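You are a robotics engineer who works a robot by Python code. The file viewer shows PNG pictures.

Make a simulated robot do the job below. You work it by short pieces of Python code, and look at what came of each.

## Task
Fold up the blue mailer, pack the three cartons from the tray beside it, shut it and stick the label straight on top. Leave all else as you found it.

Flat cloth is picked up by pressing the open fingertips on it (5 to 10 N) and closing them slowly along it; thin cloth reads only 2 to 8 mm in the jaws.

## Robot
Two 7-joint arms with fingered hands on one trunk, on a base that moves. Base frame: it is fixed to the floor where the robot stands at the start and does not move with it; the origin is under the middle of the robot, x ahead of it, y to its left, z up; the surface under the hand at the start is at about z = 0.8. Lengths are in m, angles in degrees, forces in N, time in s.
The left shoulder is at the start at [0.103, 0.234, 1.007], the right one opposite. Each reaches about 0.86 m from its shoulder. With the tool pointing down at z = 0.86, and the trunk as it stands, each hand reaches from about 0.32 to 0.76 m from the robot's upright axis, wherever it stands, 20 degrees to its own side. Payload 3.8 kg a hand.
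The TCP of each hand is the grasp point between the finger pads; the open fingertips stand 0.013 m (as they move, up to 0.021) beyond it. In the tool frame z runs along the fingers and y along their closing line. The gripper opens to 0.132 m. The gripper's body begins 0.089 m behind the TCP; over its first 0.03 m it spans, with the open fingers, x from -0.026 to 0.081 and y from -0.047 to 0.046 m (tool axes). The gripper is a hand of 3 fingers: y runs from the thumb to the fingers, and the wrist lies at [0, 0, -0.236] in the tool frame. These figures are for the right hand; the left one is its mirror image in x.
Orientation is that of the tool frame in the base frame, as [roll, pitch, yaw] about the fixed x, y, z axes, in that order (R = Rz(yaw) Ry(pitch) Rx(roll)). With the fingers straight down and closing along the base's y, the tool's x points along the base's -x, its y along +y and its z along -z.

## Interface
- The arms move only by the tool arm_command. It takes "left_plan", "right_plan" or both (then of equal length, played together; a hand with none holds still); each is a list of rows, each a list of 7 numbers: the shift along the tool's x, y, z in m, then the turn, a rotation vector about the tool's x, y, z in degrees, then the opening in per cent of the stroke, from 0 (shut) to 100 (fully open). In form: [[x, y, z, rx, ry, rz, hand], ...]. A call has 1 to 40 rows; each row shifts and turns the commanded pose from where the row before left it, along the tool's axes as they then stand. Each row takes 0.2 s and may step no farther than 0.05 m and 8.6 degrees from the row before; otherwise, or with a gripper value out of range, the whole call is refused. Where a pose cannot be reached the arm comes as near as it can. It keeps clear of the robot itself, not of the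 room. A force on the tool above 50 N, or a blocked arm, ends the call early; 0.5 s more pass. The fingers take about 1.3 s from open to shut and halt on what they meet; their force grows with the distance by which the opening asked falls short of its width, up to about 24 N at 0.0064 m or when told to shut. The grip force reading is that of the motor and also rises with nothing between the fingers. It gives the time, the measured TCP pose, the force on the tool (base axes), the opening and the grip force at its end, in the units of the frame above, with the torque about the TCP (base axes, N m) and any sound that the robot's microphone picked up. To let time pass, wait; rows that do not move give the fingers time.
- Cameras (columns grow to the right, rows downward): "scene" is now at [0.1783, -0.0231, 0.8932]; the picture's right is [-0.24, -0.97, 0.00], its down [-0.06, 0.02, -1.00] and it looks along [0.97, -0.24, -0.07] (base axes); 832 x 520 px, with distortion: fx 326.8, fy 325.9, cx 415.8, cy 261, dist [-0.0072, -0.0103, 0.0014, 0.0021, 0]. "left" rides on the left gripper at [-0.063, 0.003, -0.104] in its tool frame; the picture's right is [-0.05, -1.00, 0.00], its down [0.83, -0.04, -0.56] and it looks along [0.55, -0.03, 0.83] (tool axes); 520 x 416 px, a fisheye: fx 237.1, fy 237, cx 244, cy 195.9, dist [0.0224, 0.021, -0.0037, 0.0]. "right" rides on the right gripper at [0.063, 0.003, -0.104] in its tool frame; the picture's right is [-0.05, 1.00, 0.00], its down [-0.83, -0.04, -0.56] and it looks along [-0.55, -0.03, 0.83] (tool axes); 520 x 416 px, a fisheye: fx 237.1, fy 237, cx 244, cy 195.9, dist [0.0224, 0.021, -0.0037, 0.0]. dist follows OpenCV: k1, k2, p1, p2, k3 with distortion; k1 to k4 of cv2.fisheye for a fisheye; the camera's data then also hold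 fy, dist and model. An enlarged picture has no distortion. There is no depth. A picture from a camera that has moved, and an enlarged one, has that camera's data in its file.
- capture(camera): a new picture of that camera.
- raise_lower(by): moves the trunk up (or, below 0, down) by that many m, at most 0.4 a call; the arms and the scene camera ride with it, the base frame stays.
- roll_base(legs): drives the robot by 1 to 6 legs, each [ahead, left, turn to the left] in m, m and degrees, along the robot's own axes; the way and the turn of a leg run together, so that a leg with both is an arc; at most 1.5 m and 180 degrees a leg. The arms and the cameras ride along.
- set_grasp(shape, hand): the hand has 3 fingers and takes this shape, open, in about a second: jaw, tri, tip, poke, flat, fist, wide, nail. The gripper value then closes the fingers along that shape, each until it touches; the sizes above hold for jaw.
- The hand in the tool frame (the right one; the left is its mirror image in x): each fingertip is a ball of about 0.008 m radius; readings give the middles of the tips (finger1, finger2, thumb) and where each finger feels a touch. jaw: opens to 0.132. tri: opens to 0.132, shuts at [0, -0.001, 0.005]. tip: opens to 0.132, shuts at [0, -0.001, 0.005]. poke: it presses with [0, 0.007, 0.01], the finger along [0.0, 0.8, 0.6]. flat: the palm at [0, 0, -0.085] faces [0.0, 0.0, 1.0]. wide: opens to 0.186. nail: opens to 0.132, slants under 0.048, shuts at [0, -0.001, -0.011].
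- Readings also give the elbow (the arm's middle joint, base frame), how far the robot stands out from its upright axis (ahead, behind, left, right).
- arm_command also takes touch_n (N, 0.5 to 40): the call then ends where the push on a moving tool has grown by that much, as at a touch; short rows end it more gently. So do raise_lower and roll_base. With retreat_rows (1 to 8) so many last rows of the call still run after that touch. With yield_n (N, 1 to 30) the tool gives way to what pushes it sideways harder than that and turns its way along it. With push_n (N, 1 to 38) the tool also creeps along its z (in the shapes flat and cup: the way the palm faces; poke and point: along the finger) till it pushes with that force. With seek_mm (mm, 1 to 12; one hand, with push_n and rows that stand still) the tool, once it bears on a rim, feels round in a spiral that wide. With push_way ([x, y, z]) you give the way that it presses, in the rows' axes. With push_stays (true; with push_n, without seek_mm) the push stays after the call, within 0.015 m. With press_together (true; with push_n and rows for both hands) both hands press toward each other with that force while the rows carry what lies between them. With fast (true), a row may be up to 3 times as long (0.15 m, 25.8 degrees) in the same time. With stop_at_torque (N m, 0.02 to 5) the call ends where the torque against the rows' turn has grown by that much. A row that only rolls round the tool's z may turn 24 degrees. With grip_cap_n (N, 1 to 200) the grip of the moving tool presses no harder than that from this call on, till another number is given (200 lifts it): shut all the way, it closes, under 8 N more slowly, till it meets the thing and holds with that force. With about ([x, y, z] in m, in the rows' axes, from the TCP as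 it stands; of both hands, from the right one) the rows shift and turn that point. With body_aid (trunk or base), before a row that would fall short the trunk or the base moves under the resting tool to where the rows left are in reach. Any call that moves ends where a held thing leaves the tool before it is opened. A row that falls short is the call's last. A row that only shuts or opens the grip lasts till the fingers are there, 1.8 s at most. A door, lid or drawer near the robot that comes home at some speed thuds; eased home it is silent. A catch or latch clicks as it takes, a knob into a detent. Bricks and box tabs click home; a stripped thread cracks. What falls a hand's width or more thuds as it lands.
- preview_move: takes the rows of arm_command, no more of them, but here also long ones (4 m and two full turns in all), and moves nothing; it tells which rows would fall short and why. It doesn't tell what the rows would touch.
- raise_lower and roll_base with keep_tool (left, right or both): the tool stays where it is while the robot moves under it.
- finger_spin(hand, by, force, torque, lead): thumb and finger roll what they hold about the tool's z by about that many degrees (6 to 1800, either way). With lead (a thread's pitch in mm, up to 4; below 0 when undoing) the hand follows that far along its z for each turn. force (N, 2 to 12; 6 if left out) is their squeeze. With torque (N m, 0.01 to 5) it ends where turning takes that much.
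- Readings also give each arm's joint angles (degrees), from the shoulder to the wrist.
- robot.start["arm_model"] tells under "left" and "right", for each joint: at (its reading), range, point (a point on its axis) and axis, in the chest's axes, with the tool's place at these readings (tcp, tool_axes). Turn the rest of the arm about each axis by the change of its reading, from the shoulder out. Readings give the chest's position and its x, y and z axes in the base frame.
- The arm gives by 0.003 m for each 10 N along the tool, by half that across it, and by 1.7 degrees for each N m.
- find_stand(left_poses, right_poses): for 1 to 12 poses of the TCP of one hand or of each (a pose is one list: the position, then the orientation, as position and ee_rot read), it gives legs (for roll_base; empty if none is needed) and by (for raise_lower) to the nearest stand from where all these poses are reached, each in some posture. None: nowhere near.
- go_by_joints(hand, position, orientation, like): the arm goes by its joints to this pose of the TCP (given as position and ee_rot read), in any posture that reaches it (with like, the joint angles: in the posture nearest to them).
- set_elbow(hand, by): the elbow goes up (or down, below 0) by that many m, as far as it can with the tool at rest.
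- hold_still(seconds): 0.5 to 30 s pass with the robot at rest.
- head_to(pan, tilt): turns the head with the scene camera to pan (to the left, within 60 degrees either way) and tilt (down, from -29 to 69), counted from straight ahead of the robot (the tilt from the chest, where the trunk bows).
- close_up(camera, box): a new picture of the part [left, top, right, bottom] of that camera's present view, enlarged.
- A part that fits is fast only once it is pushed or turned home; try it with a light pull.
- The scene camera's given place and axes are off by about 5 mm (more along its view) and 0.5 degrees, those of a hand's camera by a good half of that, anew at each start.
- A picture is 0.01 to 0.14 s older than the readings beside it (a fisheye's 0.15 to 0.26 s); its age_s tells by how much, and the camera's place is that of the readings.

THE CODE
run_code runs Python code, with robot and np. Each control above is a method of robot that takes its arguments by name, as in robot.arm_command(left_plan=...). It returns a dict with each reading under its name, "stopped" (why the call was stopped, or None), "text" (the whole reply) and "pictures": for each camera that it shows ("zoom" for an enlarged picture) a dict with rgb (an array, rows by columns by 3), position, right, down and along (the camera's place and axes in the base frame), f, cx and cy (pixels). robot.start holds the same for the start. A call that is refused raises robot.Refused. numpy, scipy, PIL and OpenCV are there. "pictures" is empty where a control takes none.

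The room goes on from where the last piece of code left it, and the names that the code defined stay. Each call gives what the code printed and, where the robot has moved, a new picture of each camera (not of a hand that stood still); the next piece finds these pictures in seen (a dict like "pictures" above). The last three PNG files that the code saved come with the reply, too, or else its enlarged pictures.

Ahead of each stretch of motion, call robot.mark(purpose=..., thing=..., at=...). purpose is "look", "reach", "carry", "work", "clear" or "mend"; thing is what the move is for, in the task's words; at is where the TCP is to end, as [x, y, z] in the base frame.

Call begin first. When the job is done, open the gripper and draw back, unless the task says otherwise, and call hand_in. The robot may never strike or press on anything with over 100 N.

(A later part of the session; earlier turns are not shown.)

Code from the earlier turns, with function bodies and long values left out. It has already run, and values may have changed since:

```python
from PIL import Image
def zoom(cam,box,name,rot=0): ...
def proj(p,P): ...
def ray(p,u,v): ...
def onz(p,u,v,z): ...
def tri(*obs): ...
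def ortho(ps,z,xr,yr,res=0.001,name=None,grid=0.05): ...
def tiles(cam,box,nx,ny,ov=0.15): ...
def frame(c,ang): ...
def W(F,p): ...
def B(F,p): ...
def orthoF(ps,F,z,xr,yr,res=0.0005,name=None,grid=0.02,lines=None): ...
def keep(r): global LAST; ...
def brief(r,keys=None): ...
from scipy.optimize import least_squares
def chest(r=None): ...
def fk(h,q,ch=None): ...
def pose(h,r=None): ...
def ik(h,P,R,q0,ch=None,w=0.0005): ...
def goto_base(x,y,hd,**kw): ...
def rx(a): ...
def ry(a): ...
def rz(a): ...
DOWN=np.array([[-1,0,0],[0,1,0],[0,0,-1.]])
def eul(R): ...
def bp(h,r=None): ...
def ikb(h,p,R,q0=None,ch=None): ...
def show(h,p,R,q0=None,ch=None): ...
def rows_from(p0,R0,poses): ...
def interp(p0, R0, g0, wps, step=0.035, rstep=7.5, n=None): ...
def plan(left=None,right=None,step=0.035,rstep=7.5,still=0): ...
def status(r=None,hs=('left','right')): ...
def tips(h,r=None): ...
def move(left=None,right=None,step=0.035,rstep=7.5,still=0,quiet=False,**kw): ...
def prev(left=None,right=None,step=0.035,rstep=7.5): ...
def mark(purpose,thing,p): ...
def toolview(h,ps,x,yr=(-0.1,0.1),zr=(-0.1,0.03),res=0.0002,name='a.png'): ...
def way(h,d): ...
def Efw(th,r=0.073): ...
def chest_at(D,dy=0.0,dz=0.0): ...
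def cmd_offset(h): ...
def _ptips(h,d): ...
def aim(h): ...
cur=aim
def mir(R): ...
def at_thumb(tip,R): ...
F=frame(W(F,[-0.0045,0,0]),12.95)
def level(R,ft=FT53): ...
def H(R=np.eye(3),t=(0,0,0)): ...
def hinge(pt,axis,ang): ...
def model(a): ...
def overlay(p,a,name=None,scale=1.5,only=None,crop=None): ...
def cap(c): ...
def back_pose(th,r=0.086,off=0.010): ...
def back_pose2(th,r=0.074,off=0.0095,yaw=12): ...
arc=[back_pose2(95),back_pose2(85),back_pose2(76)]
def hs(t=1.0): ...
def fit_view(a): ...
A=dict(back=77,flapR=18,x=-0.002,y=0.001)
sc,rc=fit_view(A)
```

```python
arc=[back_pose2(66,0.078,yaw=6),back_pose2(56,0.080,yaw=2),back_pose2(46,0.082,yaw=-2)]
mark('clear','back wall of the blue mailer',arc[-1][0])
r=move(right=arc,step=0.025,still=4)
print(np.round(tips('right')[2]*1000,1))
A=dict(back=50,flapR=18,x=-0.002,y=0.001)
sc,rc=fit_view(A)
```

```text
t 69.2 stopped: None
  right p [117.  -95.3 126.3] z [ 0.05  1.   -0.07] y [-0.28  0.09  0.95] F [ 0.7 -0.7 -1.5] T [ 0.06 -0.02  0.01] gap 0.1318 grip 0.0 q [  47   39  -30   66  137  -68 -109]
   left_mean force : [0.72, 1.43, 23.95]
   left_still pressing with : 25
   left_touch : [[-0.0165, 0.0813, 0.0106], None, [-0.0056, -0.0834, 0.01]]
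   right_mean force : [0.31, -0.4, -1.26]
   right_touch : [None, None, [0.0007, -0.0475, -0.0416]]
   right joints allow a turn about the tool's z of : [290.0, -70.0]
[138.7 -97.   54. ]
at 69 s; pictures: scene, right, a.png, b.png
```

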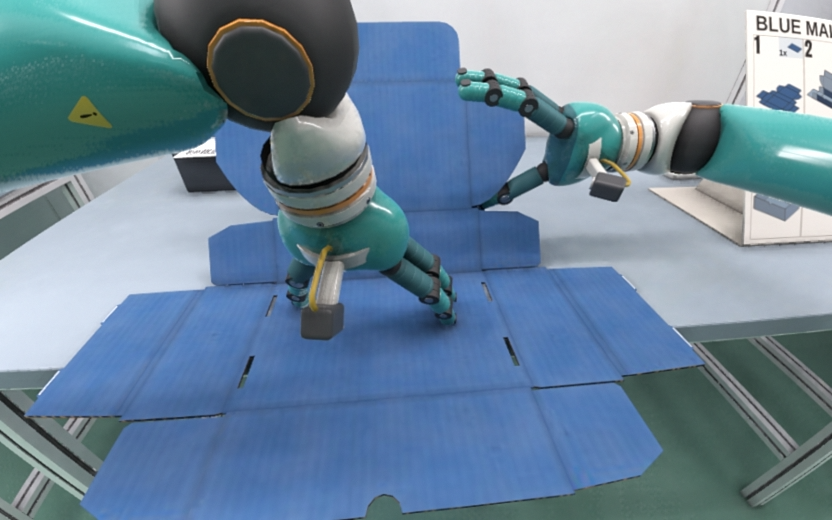

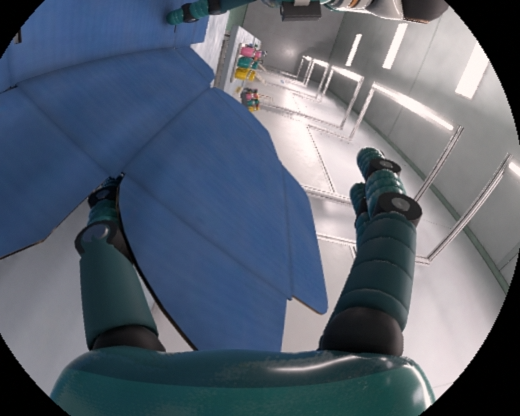

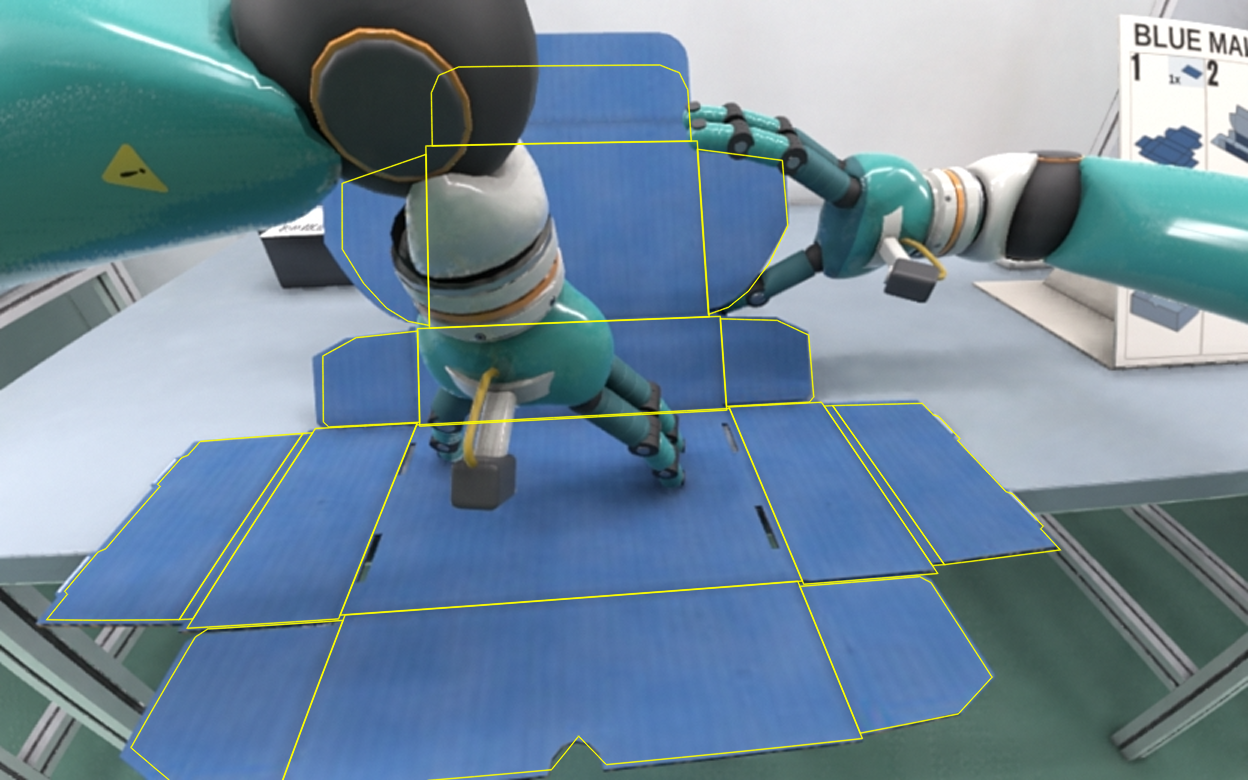

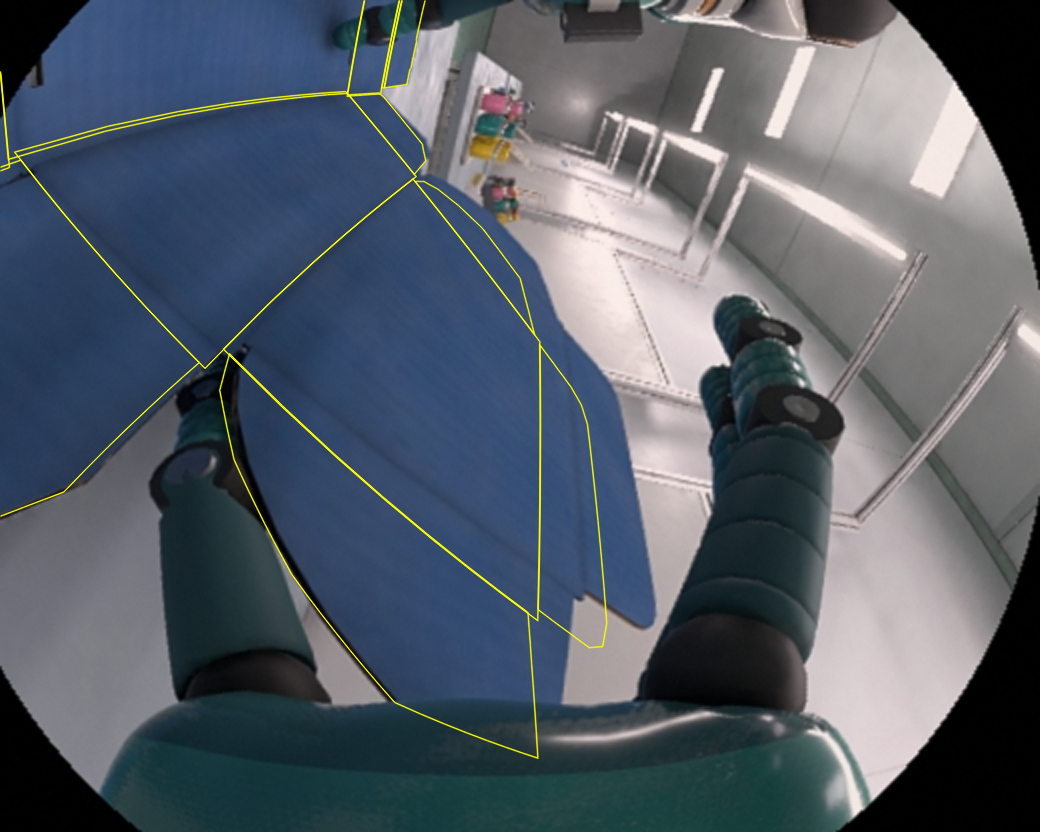

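```python
r=hs(2.0); r=hs(3.0)
# capsule model of the hand and clearance to the panels
def hand_caps(h,gap=0.132,shape='jaw'):
    caps=[]
    for x,s in ((0.012,1),(-0.012,1),(0,-1)):
        yt=gap/2+0.0085; zt=0.0045
        sl=np.interp(gap,[0,0.07,0.11,0.132],[20,20,8,-15])
        if shape=='nail' and gap<0.048: zt=-0.011; sl=54
        tip=np.array([yt,zt]); dip=tip+0.021*np.array([np.sin(np.radians(sl)),-np.cos(np.radians(sl))])
        b=np.array([0.030,-0.088]); d=dip-b; L=np.linalg.norm(d); L1,L2=0.057,0.026
        a=np.clip((L1**2-L2**2+L*L)/(2*L),-L1,L1); hh=np.sqrt(max(L1**2-a*a,0)); e=d/L; pip=b+a*e+hh*np.array([e[1],-e[0]])
        P=[np.array([x,s*q[0],q[1]]) for q in (b,pip,dip,tip)]
        nm='thumb' if s<0 else 'fing'
        caps+=[(nm+'1',P[0],P[1],0.009),(nm+'2',P[1],P[2],0.0085),(nm+'3',P[2],P[3],0.008)]
    caps+=[('palm',np.array([0,-0.02,-0.112]),np.array([0,0.02,-0.112]),0.028),('wrist',np.array([0,0,-0.15]),np.array([0,0,-0.236]),0.04),('cam',np.array([0.03,0,-0.112]),np.array([0.067,0.003,-0.106]),0.016)]
    if h=='left': caps=[(n,a*[-1,1,1],b*[-1,1,1],r) for n,a,b,r in caps]
    return caps
def poly_dist(pts,poly,T):
    Ti=np.linalg.inv(T); q=pts@Ti[:3,:3].T+Ti[:3,3]; pl=(poly@Ti[:3,:3].T+Ti[:3,3])[:,:2]
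    a=pl; b=np.roll(pl,-1,0); ab=b-a
    t=np.clip(((q[:,None,:2]-a)*ab).sum(-1)/(ab*ab).sum(-1),0,1); d=np.linalg.norm(q[:,None,:2]-(a+t[...,None]*ab),axis=-1).min(1)
    cr=((a[:,1]>q[:,None,1])!=(b[:,1]>q[:,None,1]))&(q[:,None,0]<ab[:,0]*(q[:,None,1]-a[:,1])/np.where(ab[:,1]==0,1e-9,ab[:,1])+a[:,0])
    d=np.where(cr.sum(1)%2==1,0,d)
    return np.hypot(d,np.maximum(np.abs(q[:,2]-0.0015)-0.0015,0))
def clear(h,p,R,a,gap=0.132,shape='jaw',lim=0.006):
    Mo=model(a); out={}
    for n,A_,B_,rad in hand_caps(h,gap,shape):
        pts=np.asarray(p)+np.linspace(A_,B_,14)@R.T
        for k in Mo:
            if k[0]=='T': continue
            d=poly_dist(pts,Mo[k],Mo['T'+k]).min()-rad
            if d<lim: out[n+'-'+k]=min(out.get(n+'-'+k,9),d)
        on=pts[pts[:,0]>a.get('ex',-0.026)-rad]
        if len(on) and on[:,2].min()-rad<lim: out[n+'-table']=on[:,2].min()-rad
    return {k:round(v*1000) for k,v in out.items()}
print(clear('right',*bp('right'),dict(back=53,flapR=18,x=-0.002)))
def back_pose3(th):
    r=np.interp(th,[20,60,100,130,165],[0.082,0.082,0.092,0.092,0.080]); off=0.0095
    al=np.interp(th,[20,55,165],[4,15,15]); t=np.interp(th,[20,60,88,120,145,165],[85,88,106,106,88,76]); yaw=np.interp(th,[20,60,165],[-4,4,4])
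    a=np.radians(th); tip=np.array([0.074+r*np.cos(a)+off*np.sin(a),-0.099,0.0015+r*np.sin(a)-off*np.cos(a)])
    R=ry(-al)@rz(yaw)@rx(t)@DOWN
    return at_thumb(tip,R),R,100
for th in (30,50,70,85,95,100,105,110,120,135,150,165):
    p,R,_=back_pose3(th); print(th,clear('right',p,R,dict(back=th,flapR=10,x=-0.002),lim=0.012))
```

```text
left {'left_contact_force': [0.99, 1.62, 24.2], 'left_mean force': [0.4, 1.72, 24.59]} [0.187 0.101 0.11 ] [[-0.0156, 0.0789, 0.0115], None, [-0.0053, -0.0828, 0.0098]]
right {'right_contact_force': [-0.23, 0.36, -0.3], 'right_mean force': [0.01, -0.34, -0.65]} [0.012 0.008 0.   ] [None, None, [-0.001, -0.0486, -0.0429]]
left {'left_contact_force': [0.4, 1.75, 24.8], 'left_mean force': [0.78, 1.4, 24.45]} [0.178 0.103 0.16 ] [[-0.0158, 0.0799, 0.0102], None, [-0.005, -0.0834, 0.0099]]
right {'right_contact_force': [0.09, -0.94, -1.3], 'right_mean force': [0.17, -0.69, -0.99]} [0.012 0.008 0.   ] [None, None, [-0.0001, -0.0483, -0.0418]]
{'thumb1-flapR': 3, 'thumb2-lid': 6, 'thumb2-flapR': 5, 'thumb3-lid': 6, 'thumb3-flapR': 6}
30 {'thumb1-earBR': 8, 'thumb1-flapR': -4, 'thumb2-back': 1, 'thumb2-lid': 1, 'thumb2-earBR': 3, 'thumb2-flapR': -8, 'thumb3-back': 1, 'thumb3-lid': -5, 'thumb3-earBR': 3, 'thumb3-flapR': -6}
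50 {'thumb1-flapR': -6, 'thumb2-back': 4, 'thumb2-lid': 1, 'thumb2-earBR': 6, 'thumb2-flapR': -6, 'thumb3-back': 2, 'thumb3-lid': -3, 'thumb3-earBR': 6, 'thumb3-flapR': -4}
70 {'thumb1-flapR': 2, 'thumb2-back': 7, 'thumb2-lid': 3, 'thumb2-earBR': 9, 'thumb2-flapR': -1, 'thumb3-back': 5, 'thumb3-lid': -1, 'thumb3-earBR': 9, 'thumb3-flapR': -1}
85 {'fing1-flapR': 4, 'fing2-flapR': 8, 'thumb1-flapR': 8, 'thumb2-back': 9, 'thumb2-lid': 5, 'thumb2-earBR': 11, 'thumb2-flapR': 2, 'thumb3-back': 8, 'thumb3-lid': 0, 'thumb3-earBR': 11, 'thumb3-flapR': 0}
95 {'fing1-flapR': 7, 'fing2-flapR': 9, 'thumb1-flapR': 8, 'thumb2-back': 11, 'thumb2-lid': 6, 'thumb2-flapR': 3, 'thumb3-back': 11, 'thumb3-lid': 0, 'thumb3-flapR': 1}
100 {'fing1-flapR': 8, 'fing2-flapR': 11, 'thumb1-flapR': 8, 'thumb2-back': 12, 'thumb2-lid': 6, 'thumb2-flapR': 3, 'thumb3-back': 12, 'thumb3-lid': 0, 'thumb3-flapR': 1}
105 {'thumb1-flapR': 8, 'thumb2-back': 12, 'thumb2-lid': 6, 'thumb2-flapR': 3, 'thumb3-back': 12, 'thumb3-lid': 0, 'thumb3-flapR': 1}
110 {'thumb1-flapR': 9, 'thumb2-back': 12, 'thumb2-lid': 6, 'thumb2-flapR': 3, 'thumb3-back': 12, 'thumb3-lid': 0, 'thumb3-flapR': 1}
120 {'thumb1-flapR': 9, 'thumb2-back': 11, 'thumb2-lid': 6, 'thumb2-flapR': 3, 'thumb3-back': 12, 'thumb3-lid': 0, 'thumb3-flapR': 1}
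135 {'thumb2-lid': 7, 'thumb2-flapR': 5, 'thumb3-back': 10, 'thumb3-lid': 0, 'thumb3-flapR': 2}
150 {'thumb2-lid': 9, 'thumb2-flapR': 8, 'thumb3-back': 6, 'thumb3-lid': 1, 'thumb3-flapR': 3}
165 {'thumb2-back': 12, 'thumb2-lid': 11, 'thumb2-flapR': 11, 'thumb3-back': 2, 'thumb3-lid': 1, 'thumb3-earBR': 11, 'thumb3-flapR': 5}
at 74 s; pictures: scene
```

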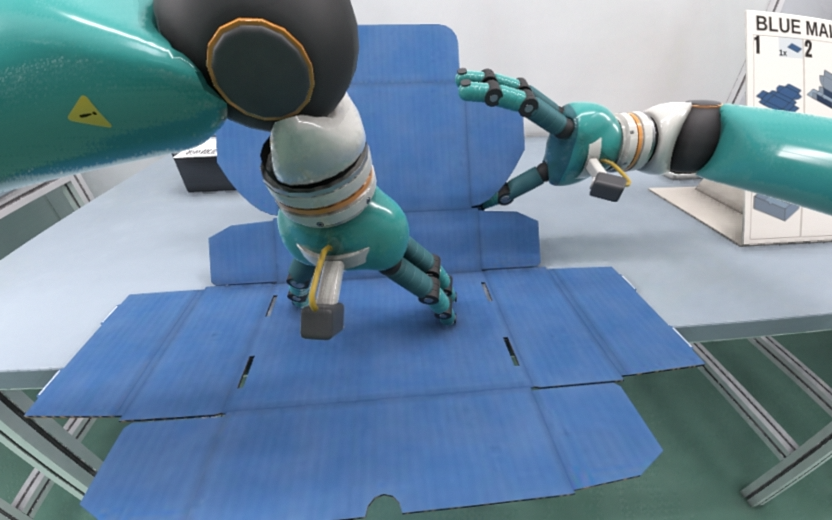

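```python
def back_pose3(th):
    r=np.interp(th,[20,52,100,130,165],[0.082,0.084,0.092,0.092,0.080]); off=0.0095
    al=np.interp(th,[20,55,165],[4,15,15]); t=np.interp(th,[20,52,85,120,145,165],[85,102,109,106,88,76]); yaw=np.interp(th,[20,60,165],[-4,4,4])
    a=np.radians(th); tip=np.array([0.074+r*np.cos(a)+off*np.sin(a),-0.097,0.0015+r*np.sin(a)-off*np.cos(a)])
    R=ry(-al)@rz(yaw)@rx(t)@DOWN
    return at_thumb(tip,R),R,100
FT42=np.array([[-0.012,0.036,0.0048],[0.012,0.036,0.0048],[0,-0.036,0.004]])
RH_S=level(mir(rx(18)@rz(90)@DOWN),FT42); print(np.round(FT42@RH_S.T*1000,1))
pl,Rl=cur('left')
pH=np.array([0.022,0.226,0.0215])
wl=[(pl+[0,0,0.03],None,95),([0.012,0.13,0.055],level(mir(rx(10)@ry(-10)@rz(52)@DOWN)),65),(pH+[0,0,0.025],RH_S,42),(pH+[0,0,0.006],RH_S,42)]
prev(left=wl)
for w in interp(pl,Rl,100,wl): 
    c=clear('left',w[0],w[1],dict(back=50,tip=6,x=-0.002),w[2]*0.00132)
    if c: print(np.round(w[0],3),c)
for th in (55,90,110,135,165): print(th,clear('left',pH,RH_S,dict(back=th,x=-0.002),0.055,lim=0.012))
prev(right=[back_pose3(t) for t in range(52,166,8)])
```

```text
[[-36.4  10.   -6. ]
 [-36.  -12.9   1.2]
 [ 35.7  -1.2  -6. ]]
14 rows; every row is in reach
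left fingertips at the last pose, as now bent (base frame): [[0.271, 0.02, 0.824], [0.277, -0.003, 0.83], [0.42, 0.042, 0.819]]
[0.022 0.226 0.027] {'thumb3-innerL': 1}
55 {'fing3-innerL': 5, 'fing3-table': 8, 'thumb3-innerL': 4, 'thumb3-table': 7}
90 {'fing3-innerL': 5, 'fing3-table': 8, 'thumb3-innerL': 4, 'thumb3-table': 7}
110 {'fing3-innerL': 5, 'fing3-table': 8, 'thumb3-innerL': 4, 'thumb3-table': 7}
135 {'fing3-innerL': 5, 'fing3-table': 8, 'thumb3-innerL': 4, 'thumb3-table': 7}
165 {'fing3-innerL': 5, 'fing3-table': 8, 'thumb3-innerL': 4, 'thumb3-table': 7}
17 rows; every row is in reach
right fingertips at the last pose, as now bent (base frame): [[0.338, -0.272, 0.968], [0.361, -0.265, 0.975], [0.395, -0.293, 0.834]]
at 74 s; pictures: scene
```

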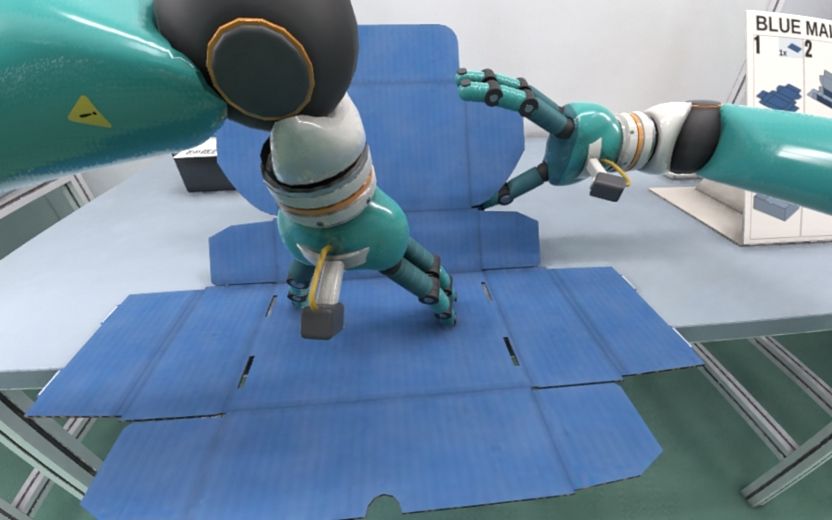

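```python
w=back_pose3(48); mark('work','back wall of the blue mailer',w[0])
r=move(right=[w])
mark('reach','blue mailer',pH)
wl[0]=(pl+[0,0,0.035],None,95)
r=move(left=wl)
r=move(left=[(pH+[0,0,-0.002],None,None)],step=0.004,still=4,push_n=30,push_stays=True,push_way=way('left',[0,0,-1]))
status(hs=['right'])
print(np.round(tips('left')*1000,1))
A=dict(back=50,flapR=10,x=-0.002,y=0.001)
sc,rc=fit_view(A)
```

```text
t 75.9 stopped: None
  right p [ 120.7 -114.4  128.9] z [-0.06  0.99  0.16] y [-0.22 -0.17  0.96] F [ 0.8  0.2 -0.4] T [-0.03  0.01 -0.01] gap 0.1318 grip 0.1 q [  54   30  -27   38  144  -91 -118]
   left_still pressing with : 25
   left_touch : [[-0.0155, 0.0796, 0.0113], None, [-0.0051, -0.0831, 0.0088]]
   right joints allow a turn about the tool's z of : [290.0, -60.0]
t 79.2 stopped: None
  left p [ 21.3 224.7  27.5] z [-0.06 -0.3  -0.95] y [-1.    0.    0.06] F [ 0.8 -0.7 -0.7] T [-0.03 -0.02  0.01] gap 0.0525 grip 0.1 q [ 57  65 -54 100 -90  74  42]
   right_touch : [None, None, [0.0039, -0.0552, -0.0323]]
   left joints allow a turn about the tool's z of : [210.0, -130.0]
t 81.1 stopped: None
  left p [ 21.9 225.9  19.1] z [-0.04 -0.29 -0.95] y [-1.    0.    0.05] F [-4.2  3.3 31.7] T [ 0.25 -0.04  0.06] gap 0.0541 grip 0.1 q [ 56  64 -55  99 -91  73  42]
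   left_mean force : [-2.88, 2.23, 32.15]
   left_still pressing with : 30
   left_touch : [[-0.0167, 0.0368, 0.0142], None, [-0.0051, -0.0392, 0.0139]]
   right_mean force : [0.26, -0.05, -0.32]
   right_touch : [None, None, [0.0047, -0.0576, -0.0291]]
   left joints allow a turn about the tool's z of : [210.0, -130.0]
t 81.1 stopped: None
  right p [ 120.8 -114.7  127.8] z [-0.06  0.99  0.16] y [-0.22 -0.17  0.96] F [ 0.1 -0.1 -0.5] T [ 0.03  0.   -0.03] gap 0.1317 grip 0.0 q [  54   30  -27   38  144  -91 -118]
   left_mean force : [-2.88, 2.23, 32.15]
   left_still pressing with : 30
   left_touch : [[-0.0167, 0.0368, 0.0142], None, [-0.0051, -0.0392, 0.0139]]
   right_mean force : [0.26, -0.05, -0.32]
   right_touch : [None, None, [0.0047, -0.0576, -0.0291]]
   left joints allow a turn about the tool's z of : [210.0, -130.0]
[[-14.4 235.5  13.2]
 [-13.6 213.9  19.4]
 [ 56.3 223.9  13.8]]
at 81 s; pictures: scene, right, left, a.png, b.png
```

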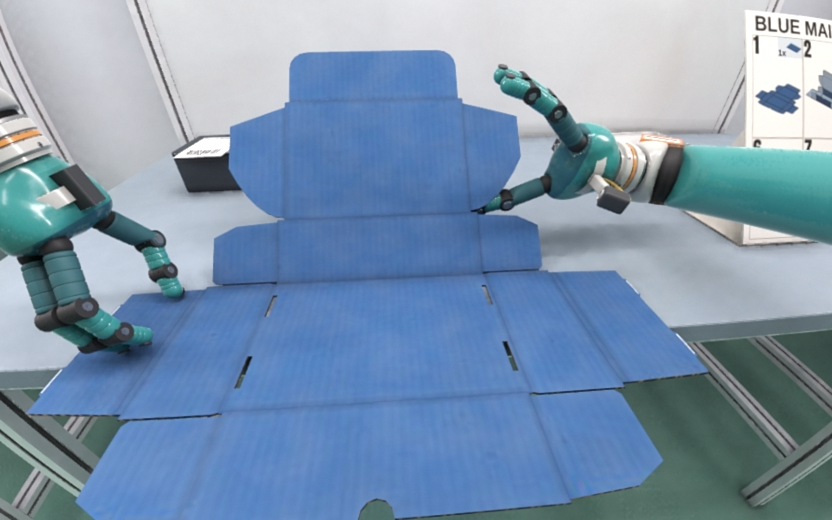

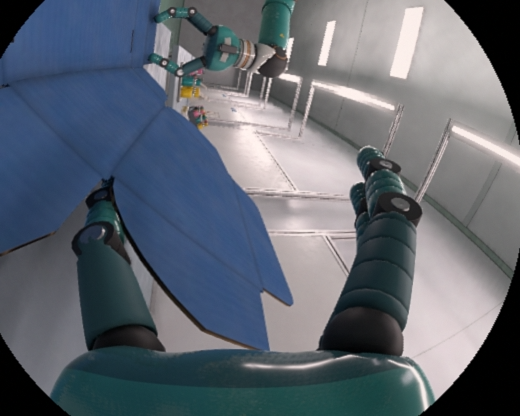

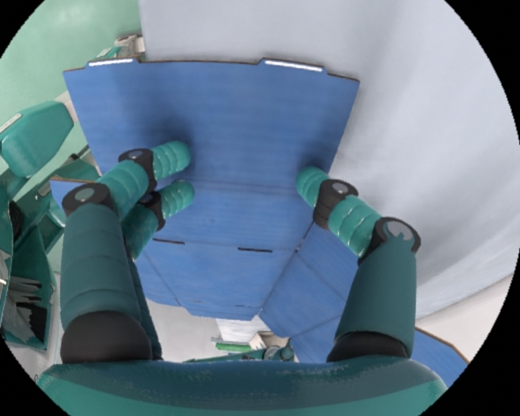

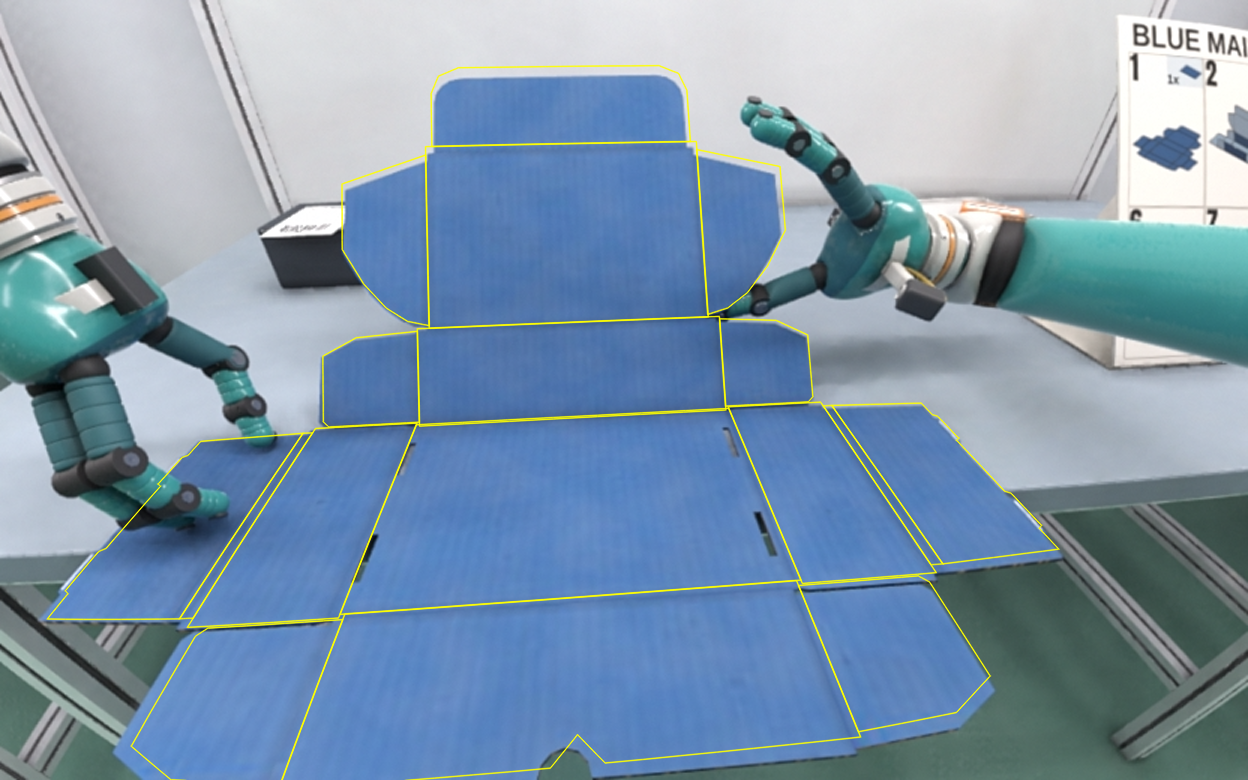

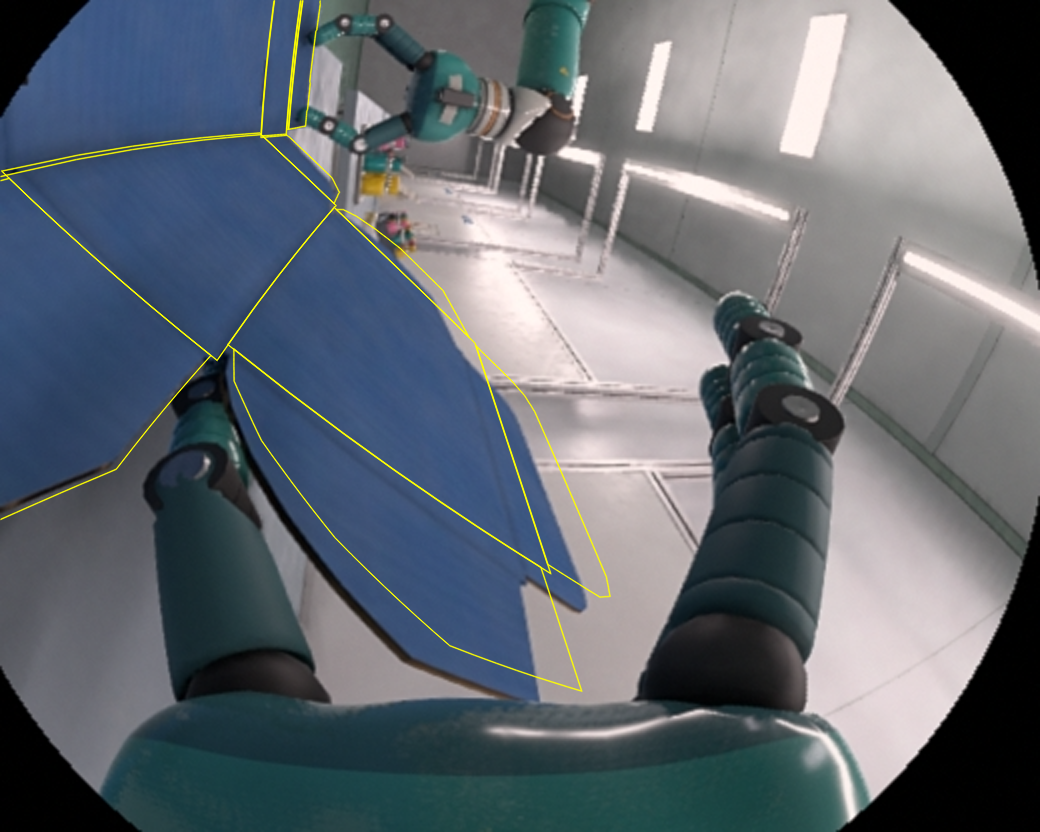

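```python
F=frame(W(F,[-0.003,0.001,0]),12.95)
arc=[back_pose3(t) for t in range(56,137,8)]
mark('work','back wall of the blue mailer',arc[-1][0])
r=move(right=arc,still=3)
status(hs=['left'])
A=dict(back=136,flapR=0,x=-0.002,y=0.0,yaw=-0.7)
sc,rc=fit_view(A)
```

```text
t 84.4 stopped: None
  right p [  -2.4 -108.   142.9] z [-0.09  0.99  0.06] y [-0.25 -0.08  0.96] F [1.4 0.2 2.6] T [ 0.07 -0.11  0.  ] gap 0.1317 grip 0.0 q [  28   38  -17   88  134  -75 -102]
   left_mean force : [-4.22, -0.68, 30.8]
   left_still pressing with : 30
   left_touch : [[-0.0159, 0.0352, 0.0135], None, [-0.0053, -0.0395, 0.0136]]
   right_mean force : [1.23, 0.58, 1.58]
   right_touch : [None, None, [0.006, -0.0815, 0.0095]]
   right joints allow a turn about the tool's z of : [290.0, -80.0]
t 84.4 stopped: None
  left p [ 25.1 222.9  17.9] z [-0.05 -0.3  -0.95] y [-1.    0.01  0.04] F [-3.4 -0.2 30.8] T [ 0.21 -0.03 -0.34] gap 0.0557 grip 0.1 q [ 56  64 -55  99 -91  73  41]
   left_mean force : [-4.22, -0.68, 30.8]
   left_still pressing with : 30
   left_touch : [[-0.0159, 0.0352, 0.0135], None, [-0.0053, -0.0395, 0.0136]]
   right_mean force : [1.23, 0.58, 1.58]
   right_touch : [None, None, [0.006, -0.0815, 0.0095]]
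   right joints allow a turn about the tool's z of : [290.0, -80.0]
at 84 s; pictures: scene, right, a.png, b.png
```

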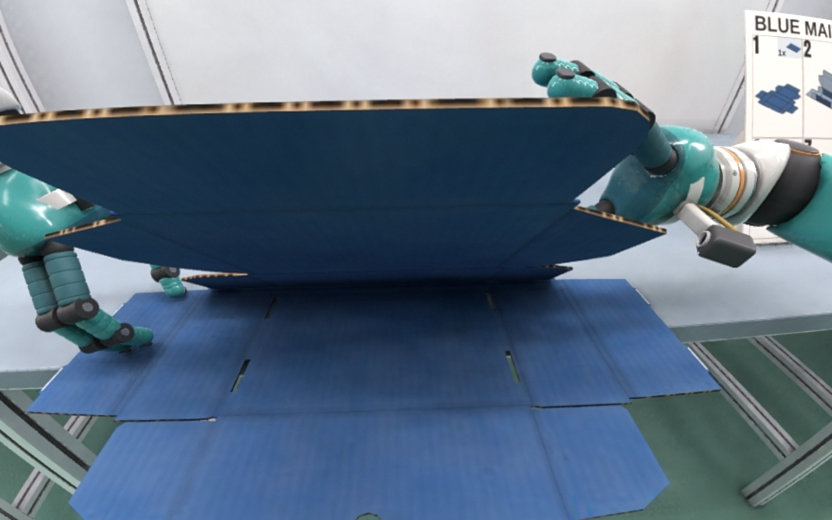

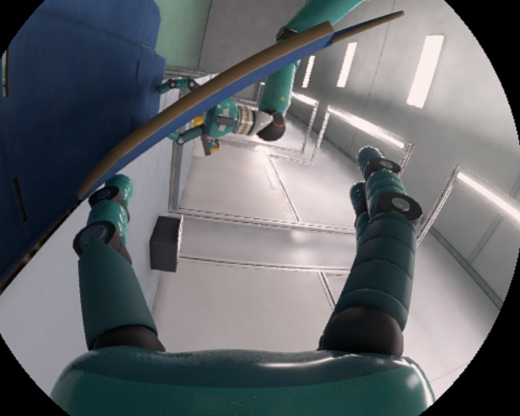

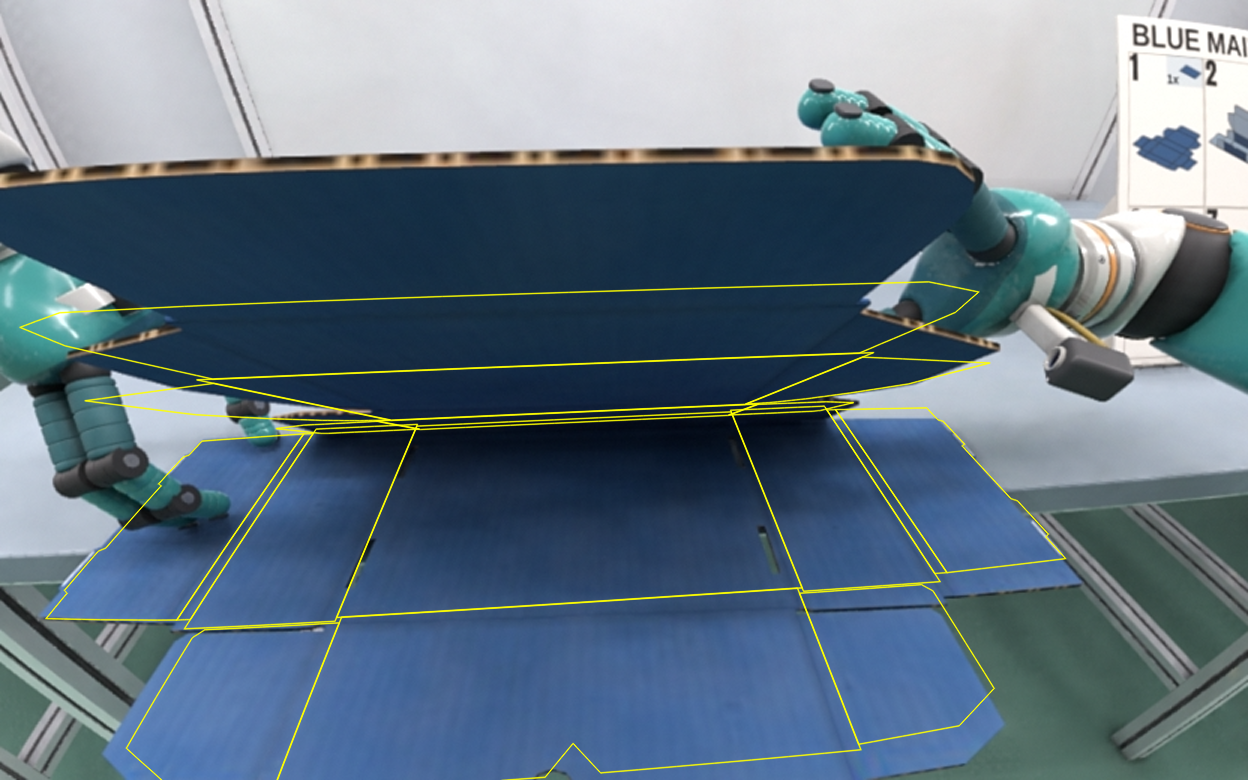

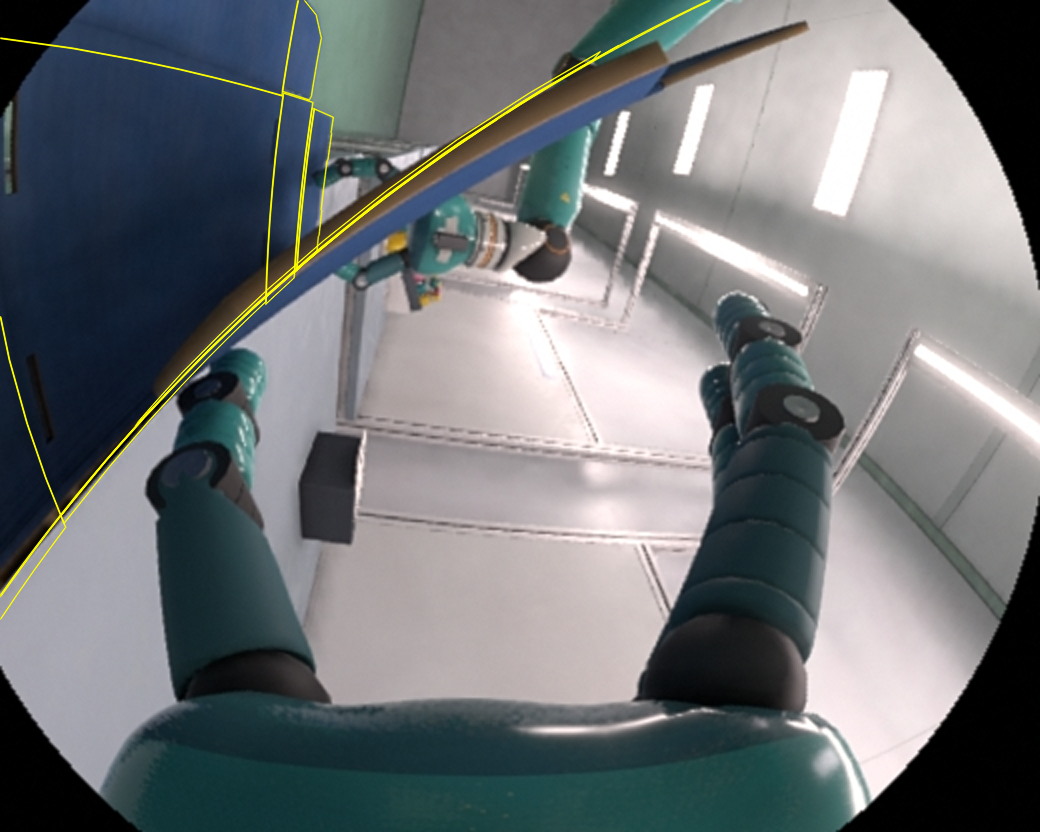

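```python
def back_pose4(th,x0=0.066):
    r=np.interp(th,[60,130,165],[0.082,0.086,0.078]); off=0.0095
    al=15; t=np.interp(th,[60,85,120,135,150,168],[102,109,106,94,85,75]); yaw=4
    a=np.radians(th); tip=np.array([x0+r*np.cos(a)+off*np.sin(a),-0.097,0.0015+r*np.sin(a)-off*np.cos(a)])
    R=ry(-al)@rz(yaw)@rx(t)@DOWN
    return at_thumb(tip,R),R,100
arc=[back_pose4(t) for t in (138,146,154,161,167)]
mark('work','back wall of the blue mailer',arc[-1][0])
r=move(right=arc,still=5)
status(hs=['left'])
A=dict(back=165,flapR=0,x=-0.006,y=0.0,yaw=-1.8)
sc,rc=fit_view(A)
```

```text
t 86.9 stopped: None
  right p [-22.8 -82.7 111.9] z [ 0.01  0.97 -0.25] y [-0.31  0.24  0.92] F [ 5.4  1.2 26.1] T [-0.08 -0.92  0.04] gap 0.1297 grip 0.2 q [ 25  46 -22 105 116 -59 -90]
   left_mean force : [-0.99, -0.24, 31.24]
   left_still pressing with : 30
   left_touch : [[-0.0154, 0.0357, 0.0141], None, [-0.005, -0.0414, 0.014]]
   right_mean force : [7.14, -1.6, 26.49]
   right_touch : [None, None, [0.0049, -0.0788, 0.0132]]
   right joints allow a turn about the tool's z of : [290.0, -90.0]
t 86.9 stopped: None
  left p [ 25.9 223.   20.2] z [-0.05 -0.3  -0.95] y [-1.    0.02  0.05] F [ 0.7 -0.4 30.9] T [ 0.2   0.16 -0.38] gap 0.0556 grip 0.1 q [ 57  64 -55  98 -90  73  40]
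   left_mean force : [-0.99, -0.24, 31.24]
   left_still pressing with : 30
   left_touch : [[-0.0154, 0.0357, 0.0141], None, [-0.005, -0.0414, 0.014]]
   right_mean force : [7.14, -1.6, 26.49]
   right_touch : [None, None, [0.0049, -0.0788, 0.0132]]
   right joints allow a turn about the tool's z of : [290.0, -90.0]
at 87 s; pictures: scene, right, a.png, b.png
```

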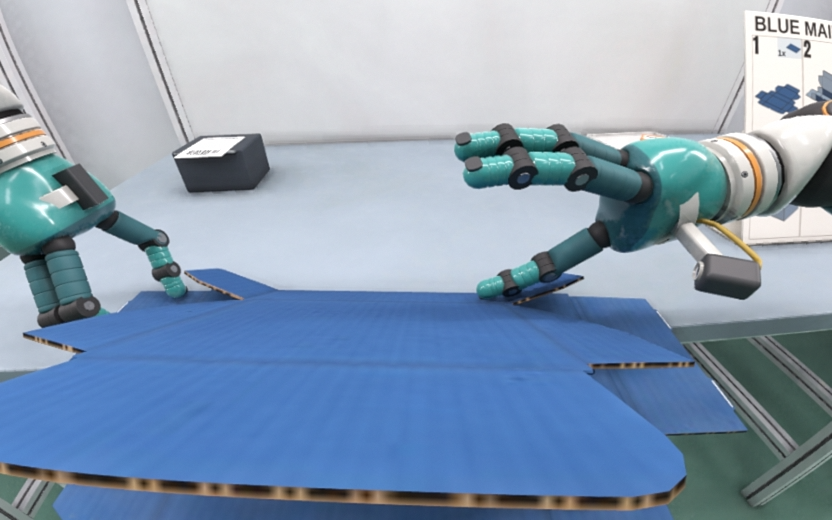

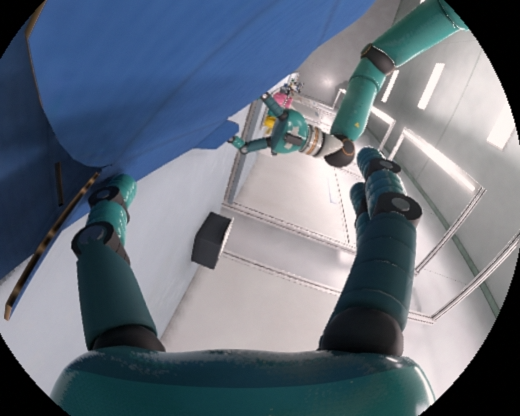

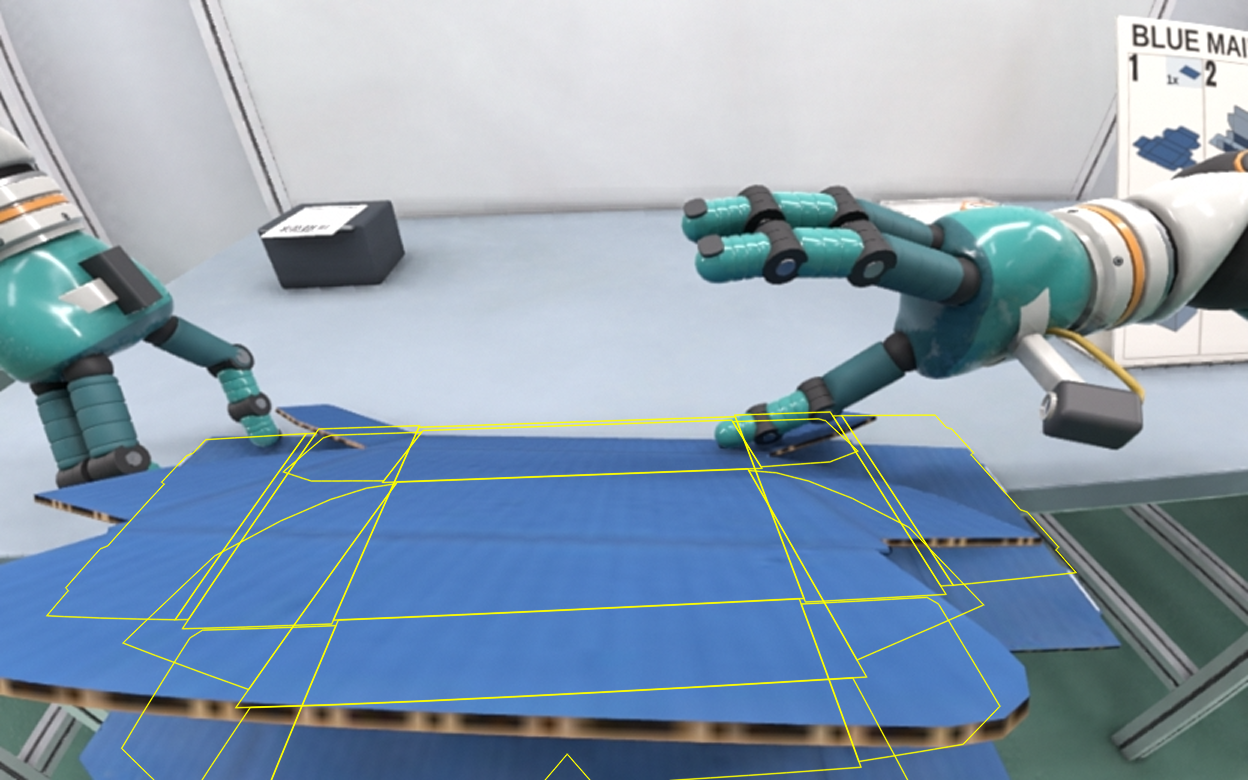

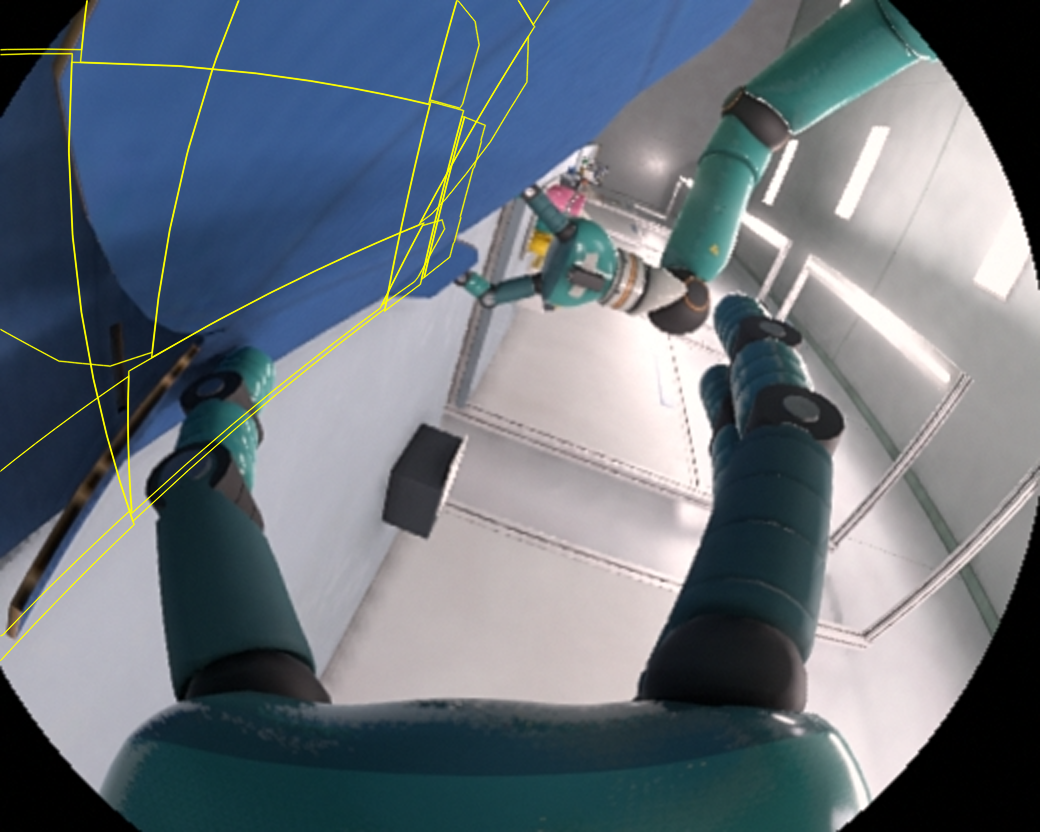

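```python
def fit(obs,A,free,verbose=True):
    # obs: (picture, panel, vertex index or flat xy, u, v)
    def f(x):
        a=dict(A); a.update(zip(free,x)); Mo=model(a); e=[]
        for p,n,i,u,v in obs:
            P=Mo[n][i] if isinstance(i,int) else (Mo['T'+n]@np.array([i[0],i[1],i[2] if len(i)>2 else 0.003,1]))[:3]
            e+=list((proj(p,W(F,P))-[u,v])/p['f']*330)
        return np.array(e)
    x0=np.array([A.get(k,0.) for k in free],float)
    s=least_squares(f,x0,x_scale=[0.001 if k in 'xyz' else 1 for k in free],loss='soft_l1',f_scale=3)
    a=dict(A); a.update(zip(free,[float(round(v,4)) for v in s.x]))
    if verbose: print({k:a[k] for k in free},np.round(f(s.x)).astype(int))
    return a
lc=cap('left'); Image.fromarray(lc['rgb']).resize((1040,832)).save('c.png')
obs=[(sc,'innerR',1,746,431),(sc,'innerR',10,645,298),(sc,'innerL',10,137,292),(sc,'flapR',(0.269,-0.174,0),693,363),(sc,'lid',(0.298,-0.109,0),589,371),(sc,'flapL',(0.269,0.174,0),23,333),(sc,'earBL',(0.133,0.189,0),184,272),(sc,'earBR',(0.133,-0.189,0),583,276)]
A=fit(obs,dict(back=150,x=-0.01,yaw=-5),['x','y','yaw','back','earBL','earBR'])
overlay(sc,A,'a.png'); overlay(rc,A,'b.png',2)
```

```text
{'x': -0.0268, 'y': 0.0061, 'yaw': -6.3663, 'back': 146.4804, 'earBL': -20.0472, 'earBR': -21.461} [  0   2   0   4   1   0  -1 -11   1   1   1   2  -1   0  -2   1]
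at 89 s; pictures: c.png, a.png, b.png
```

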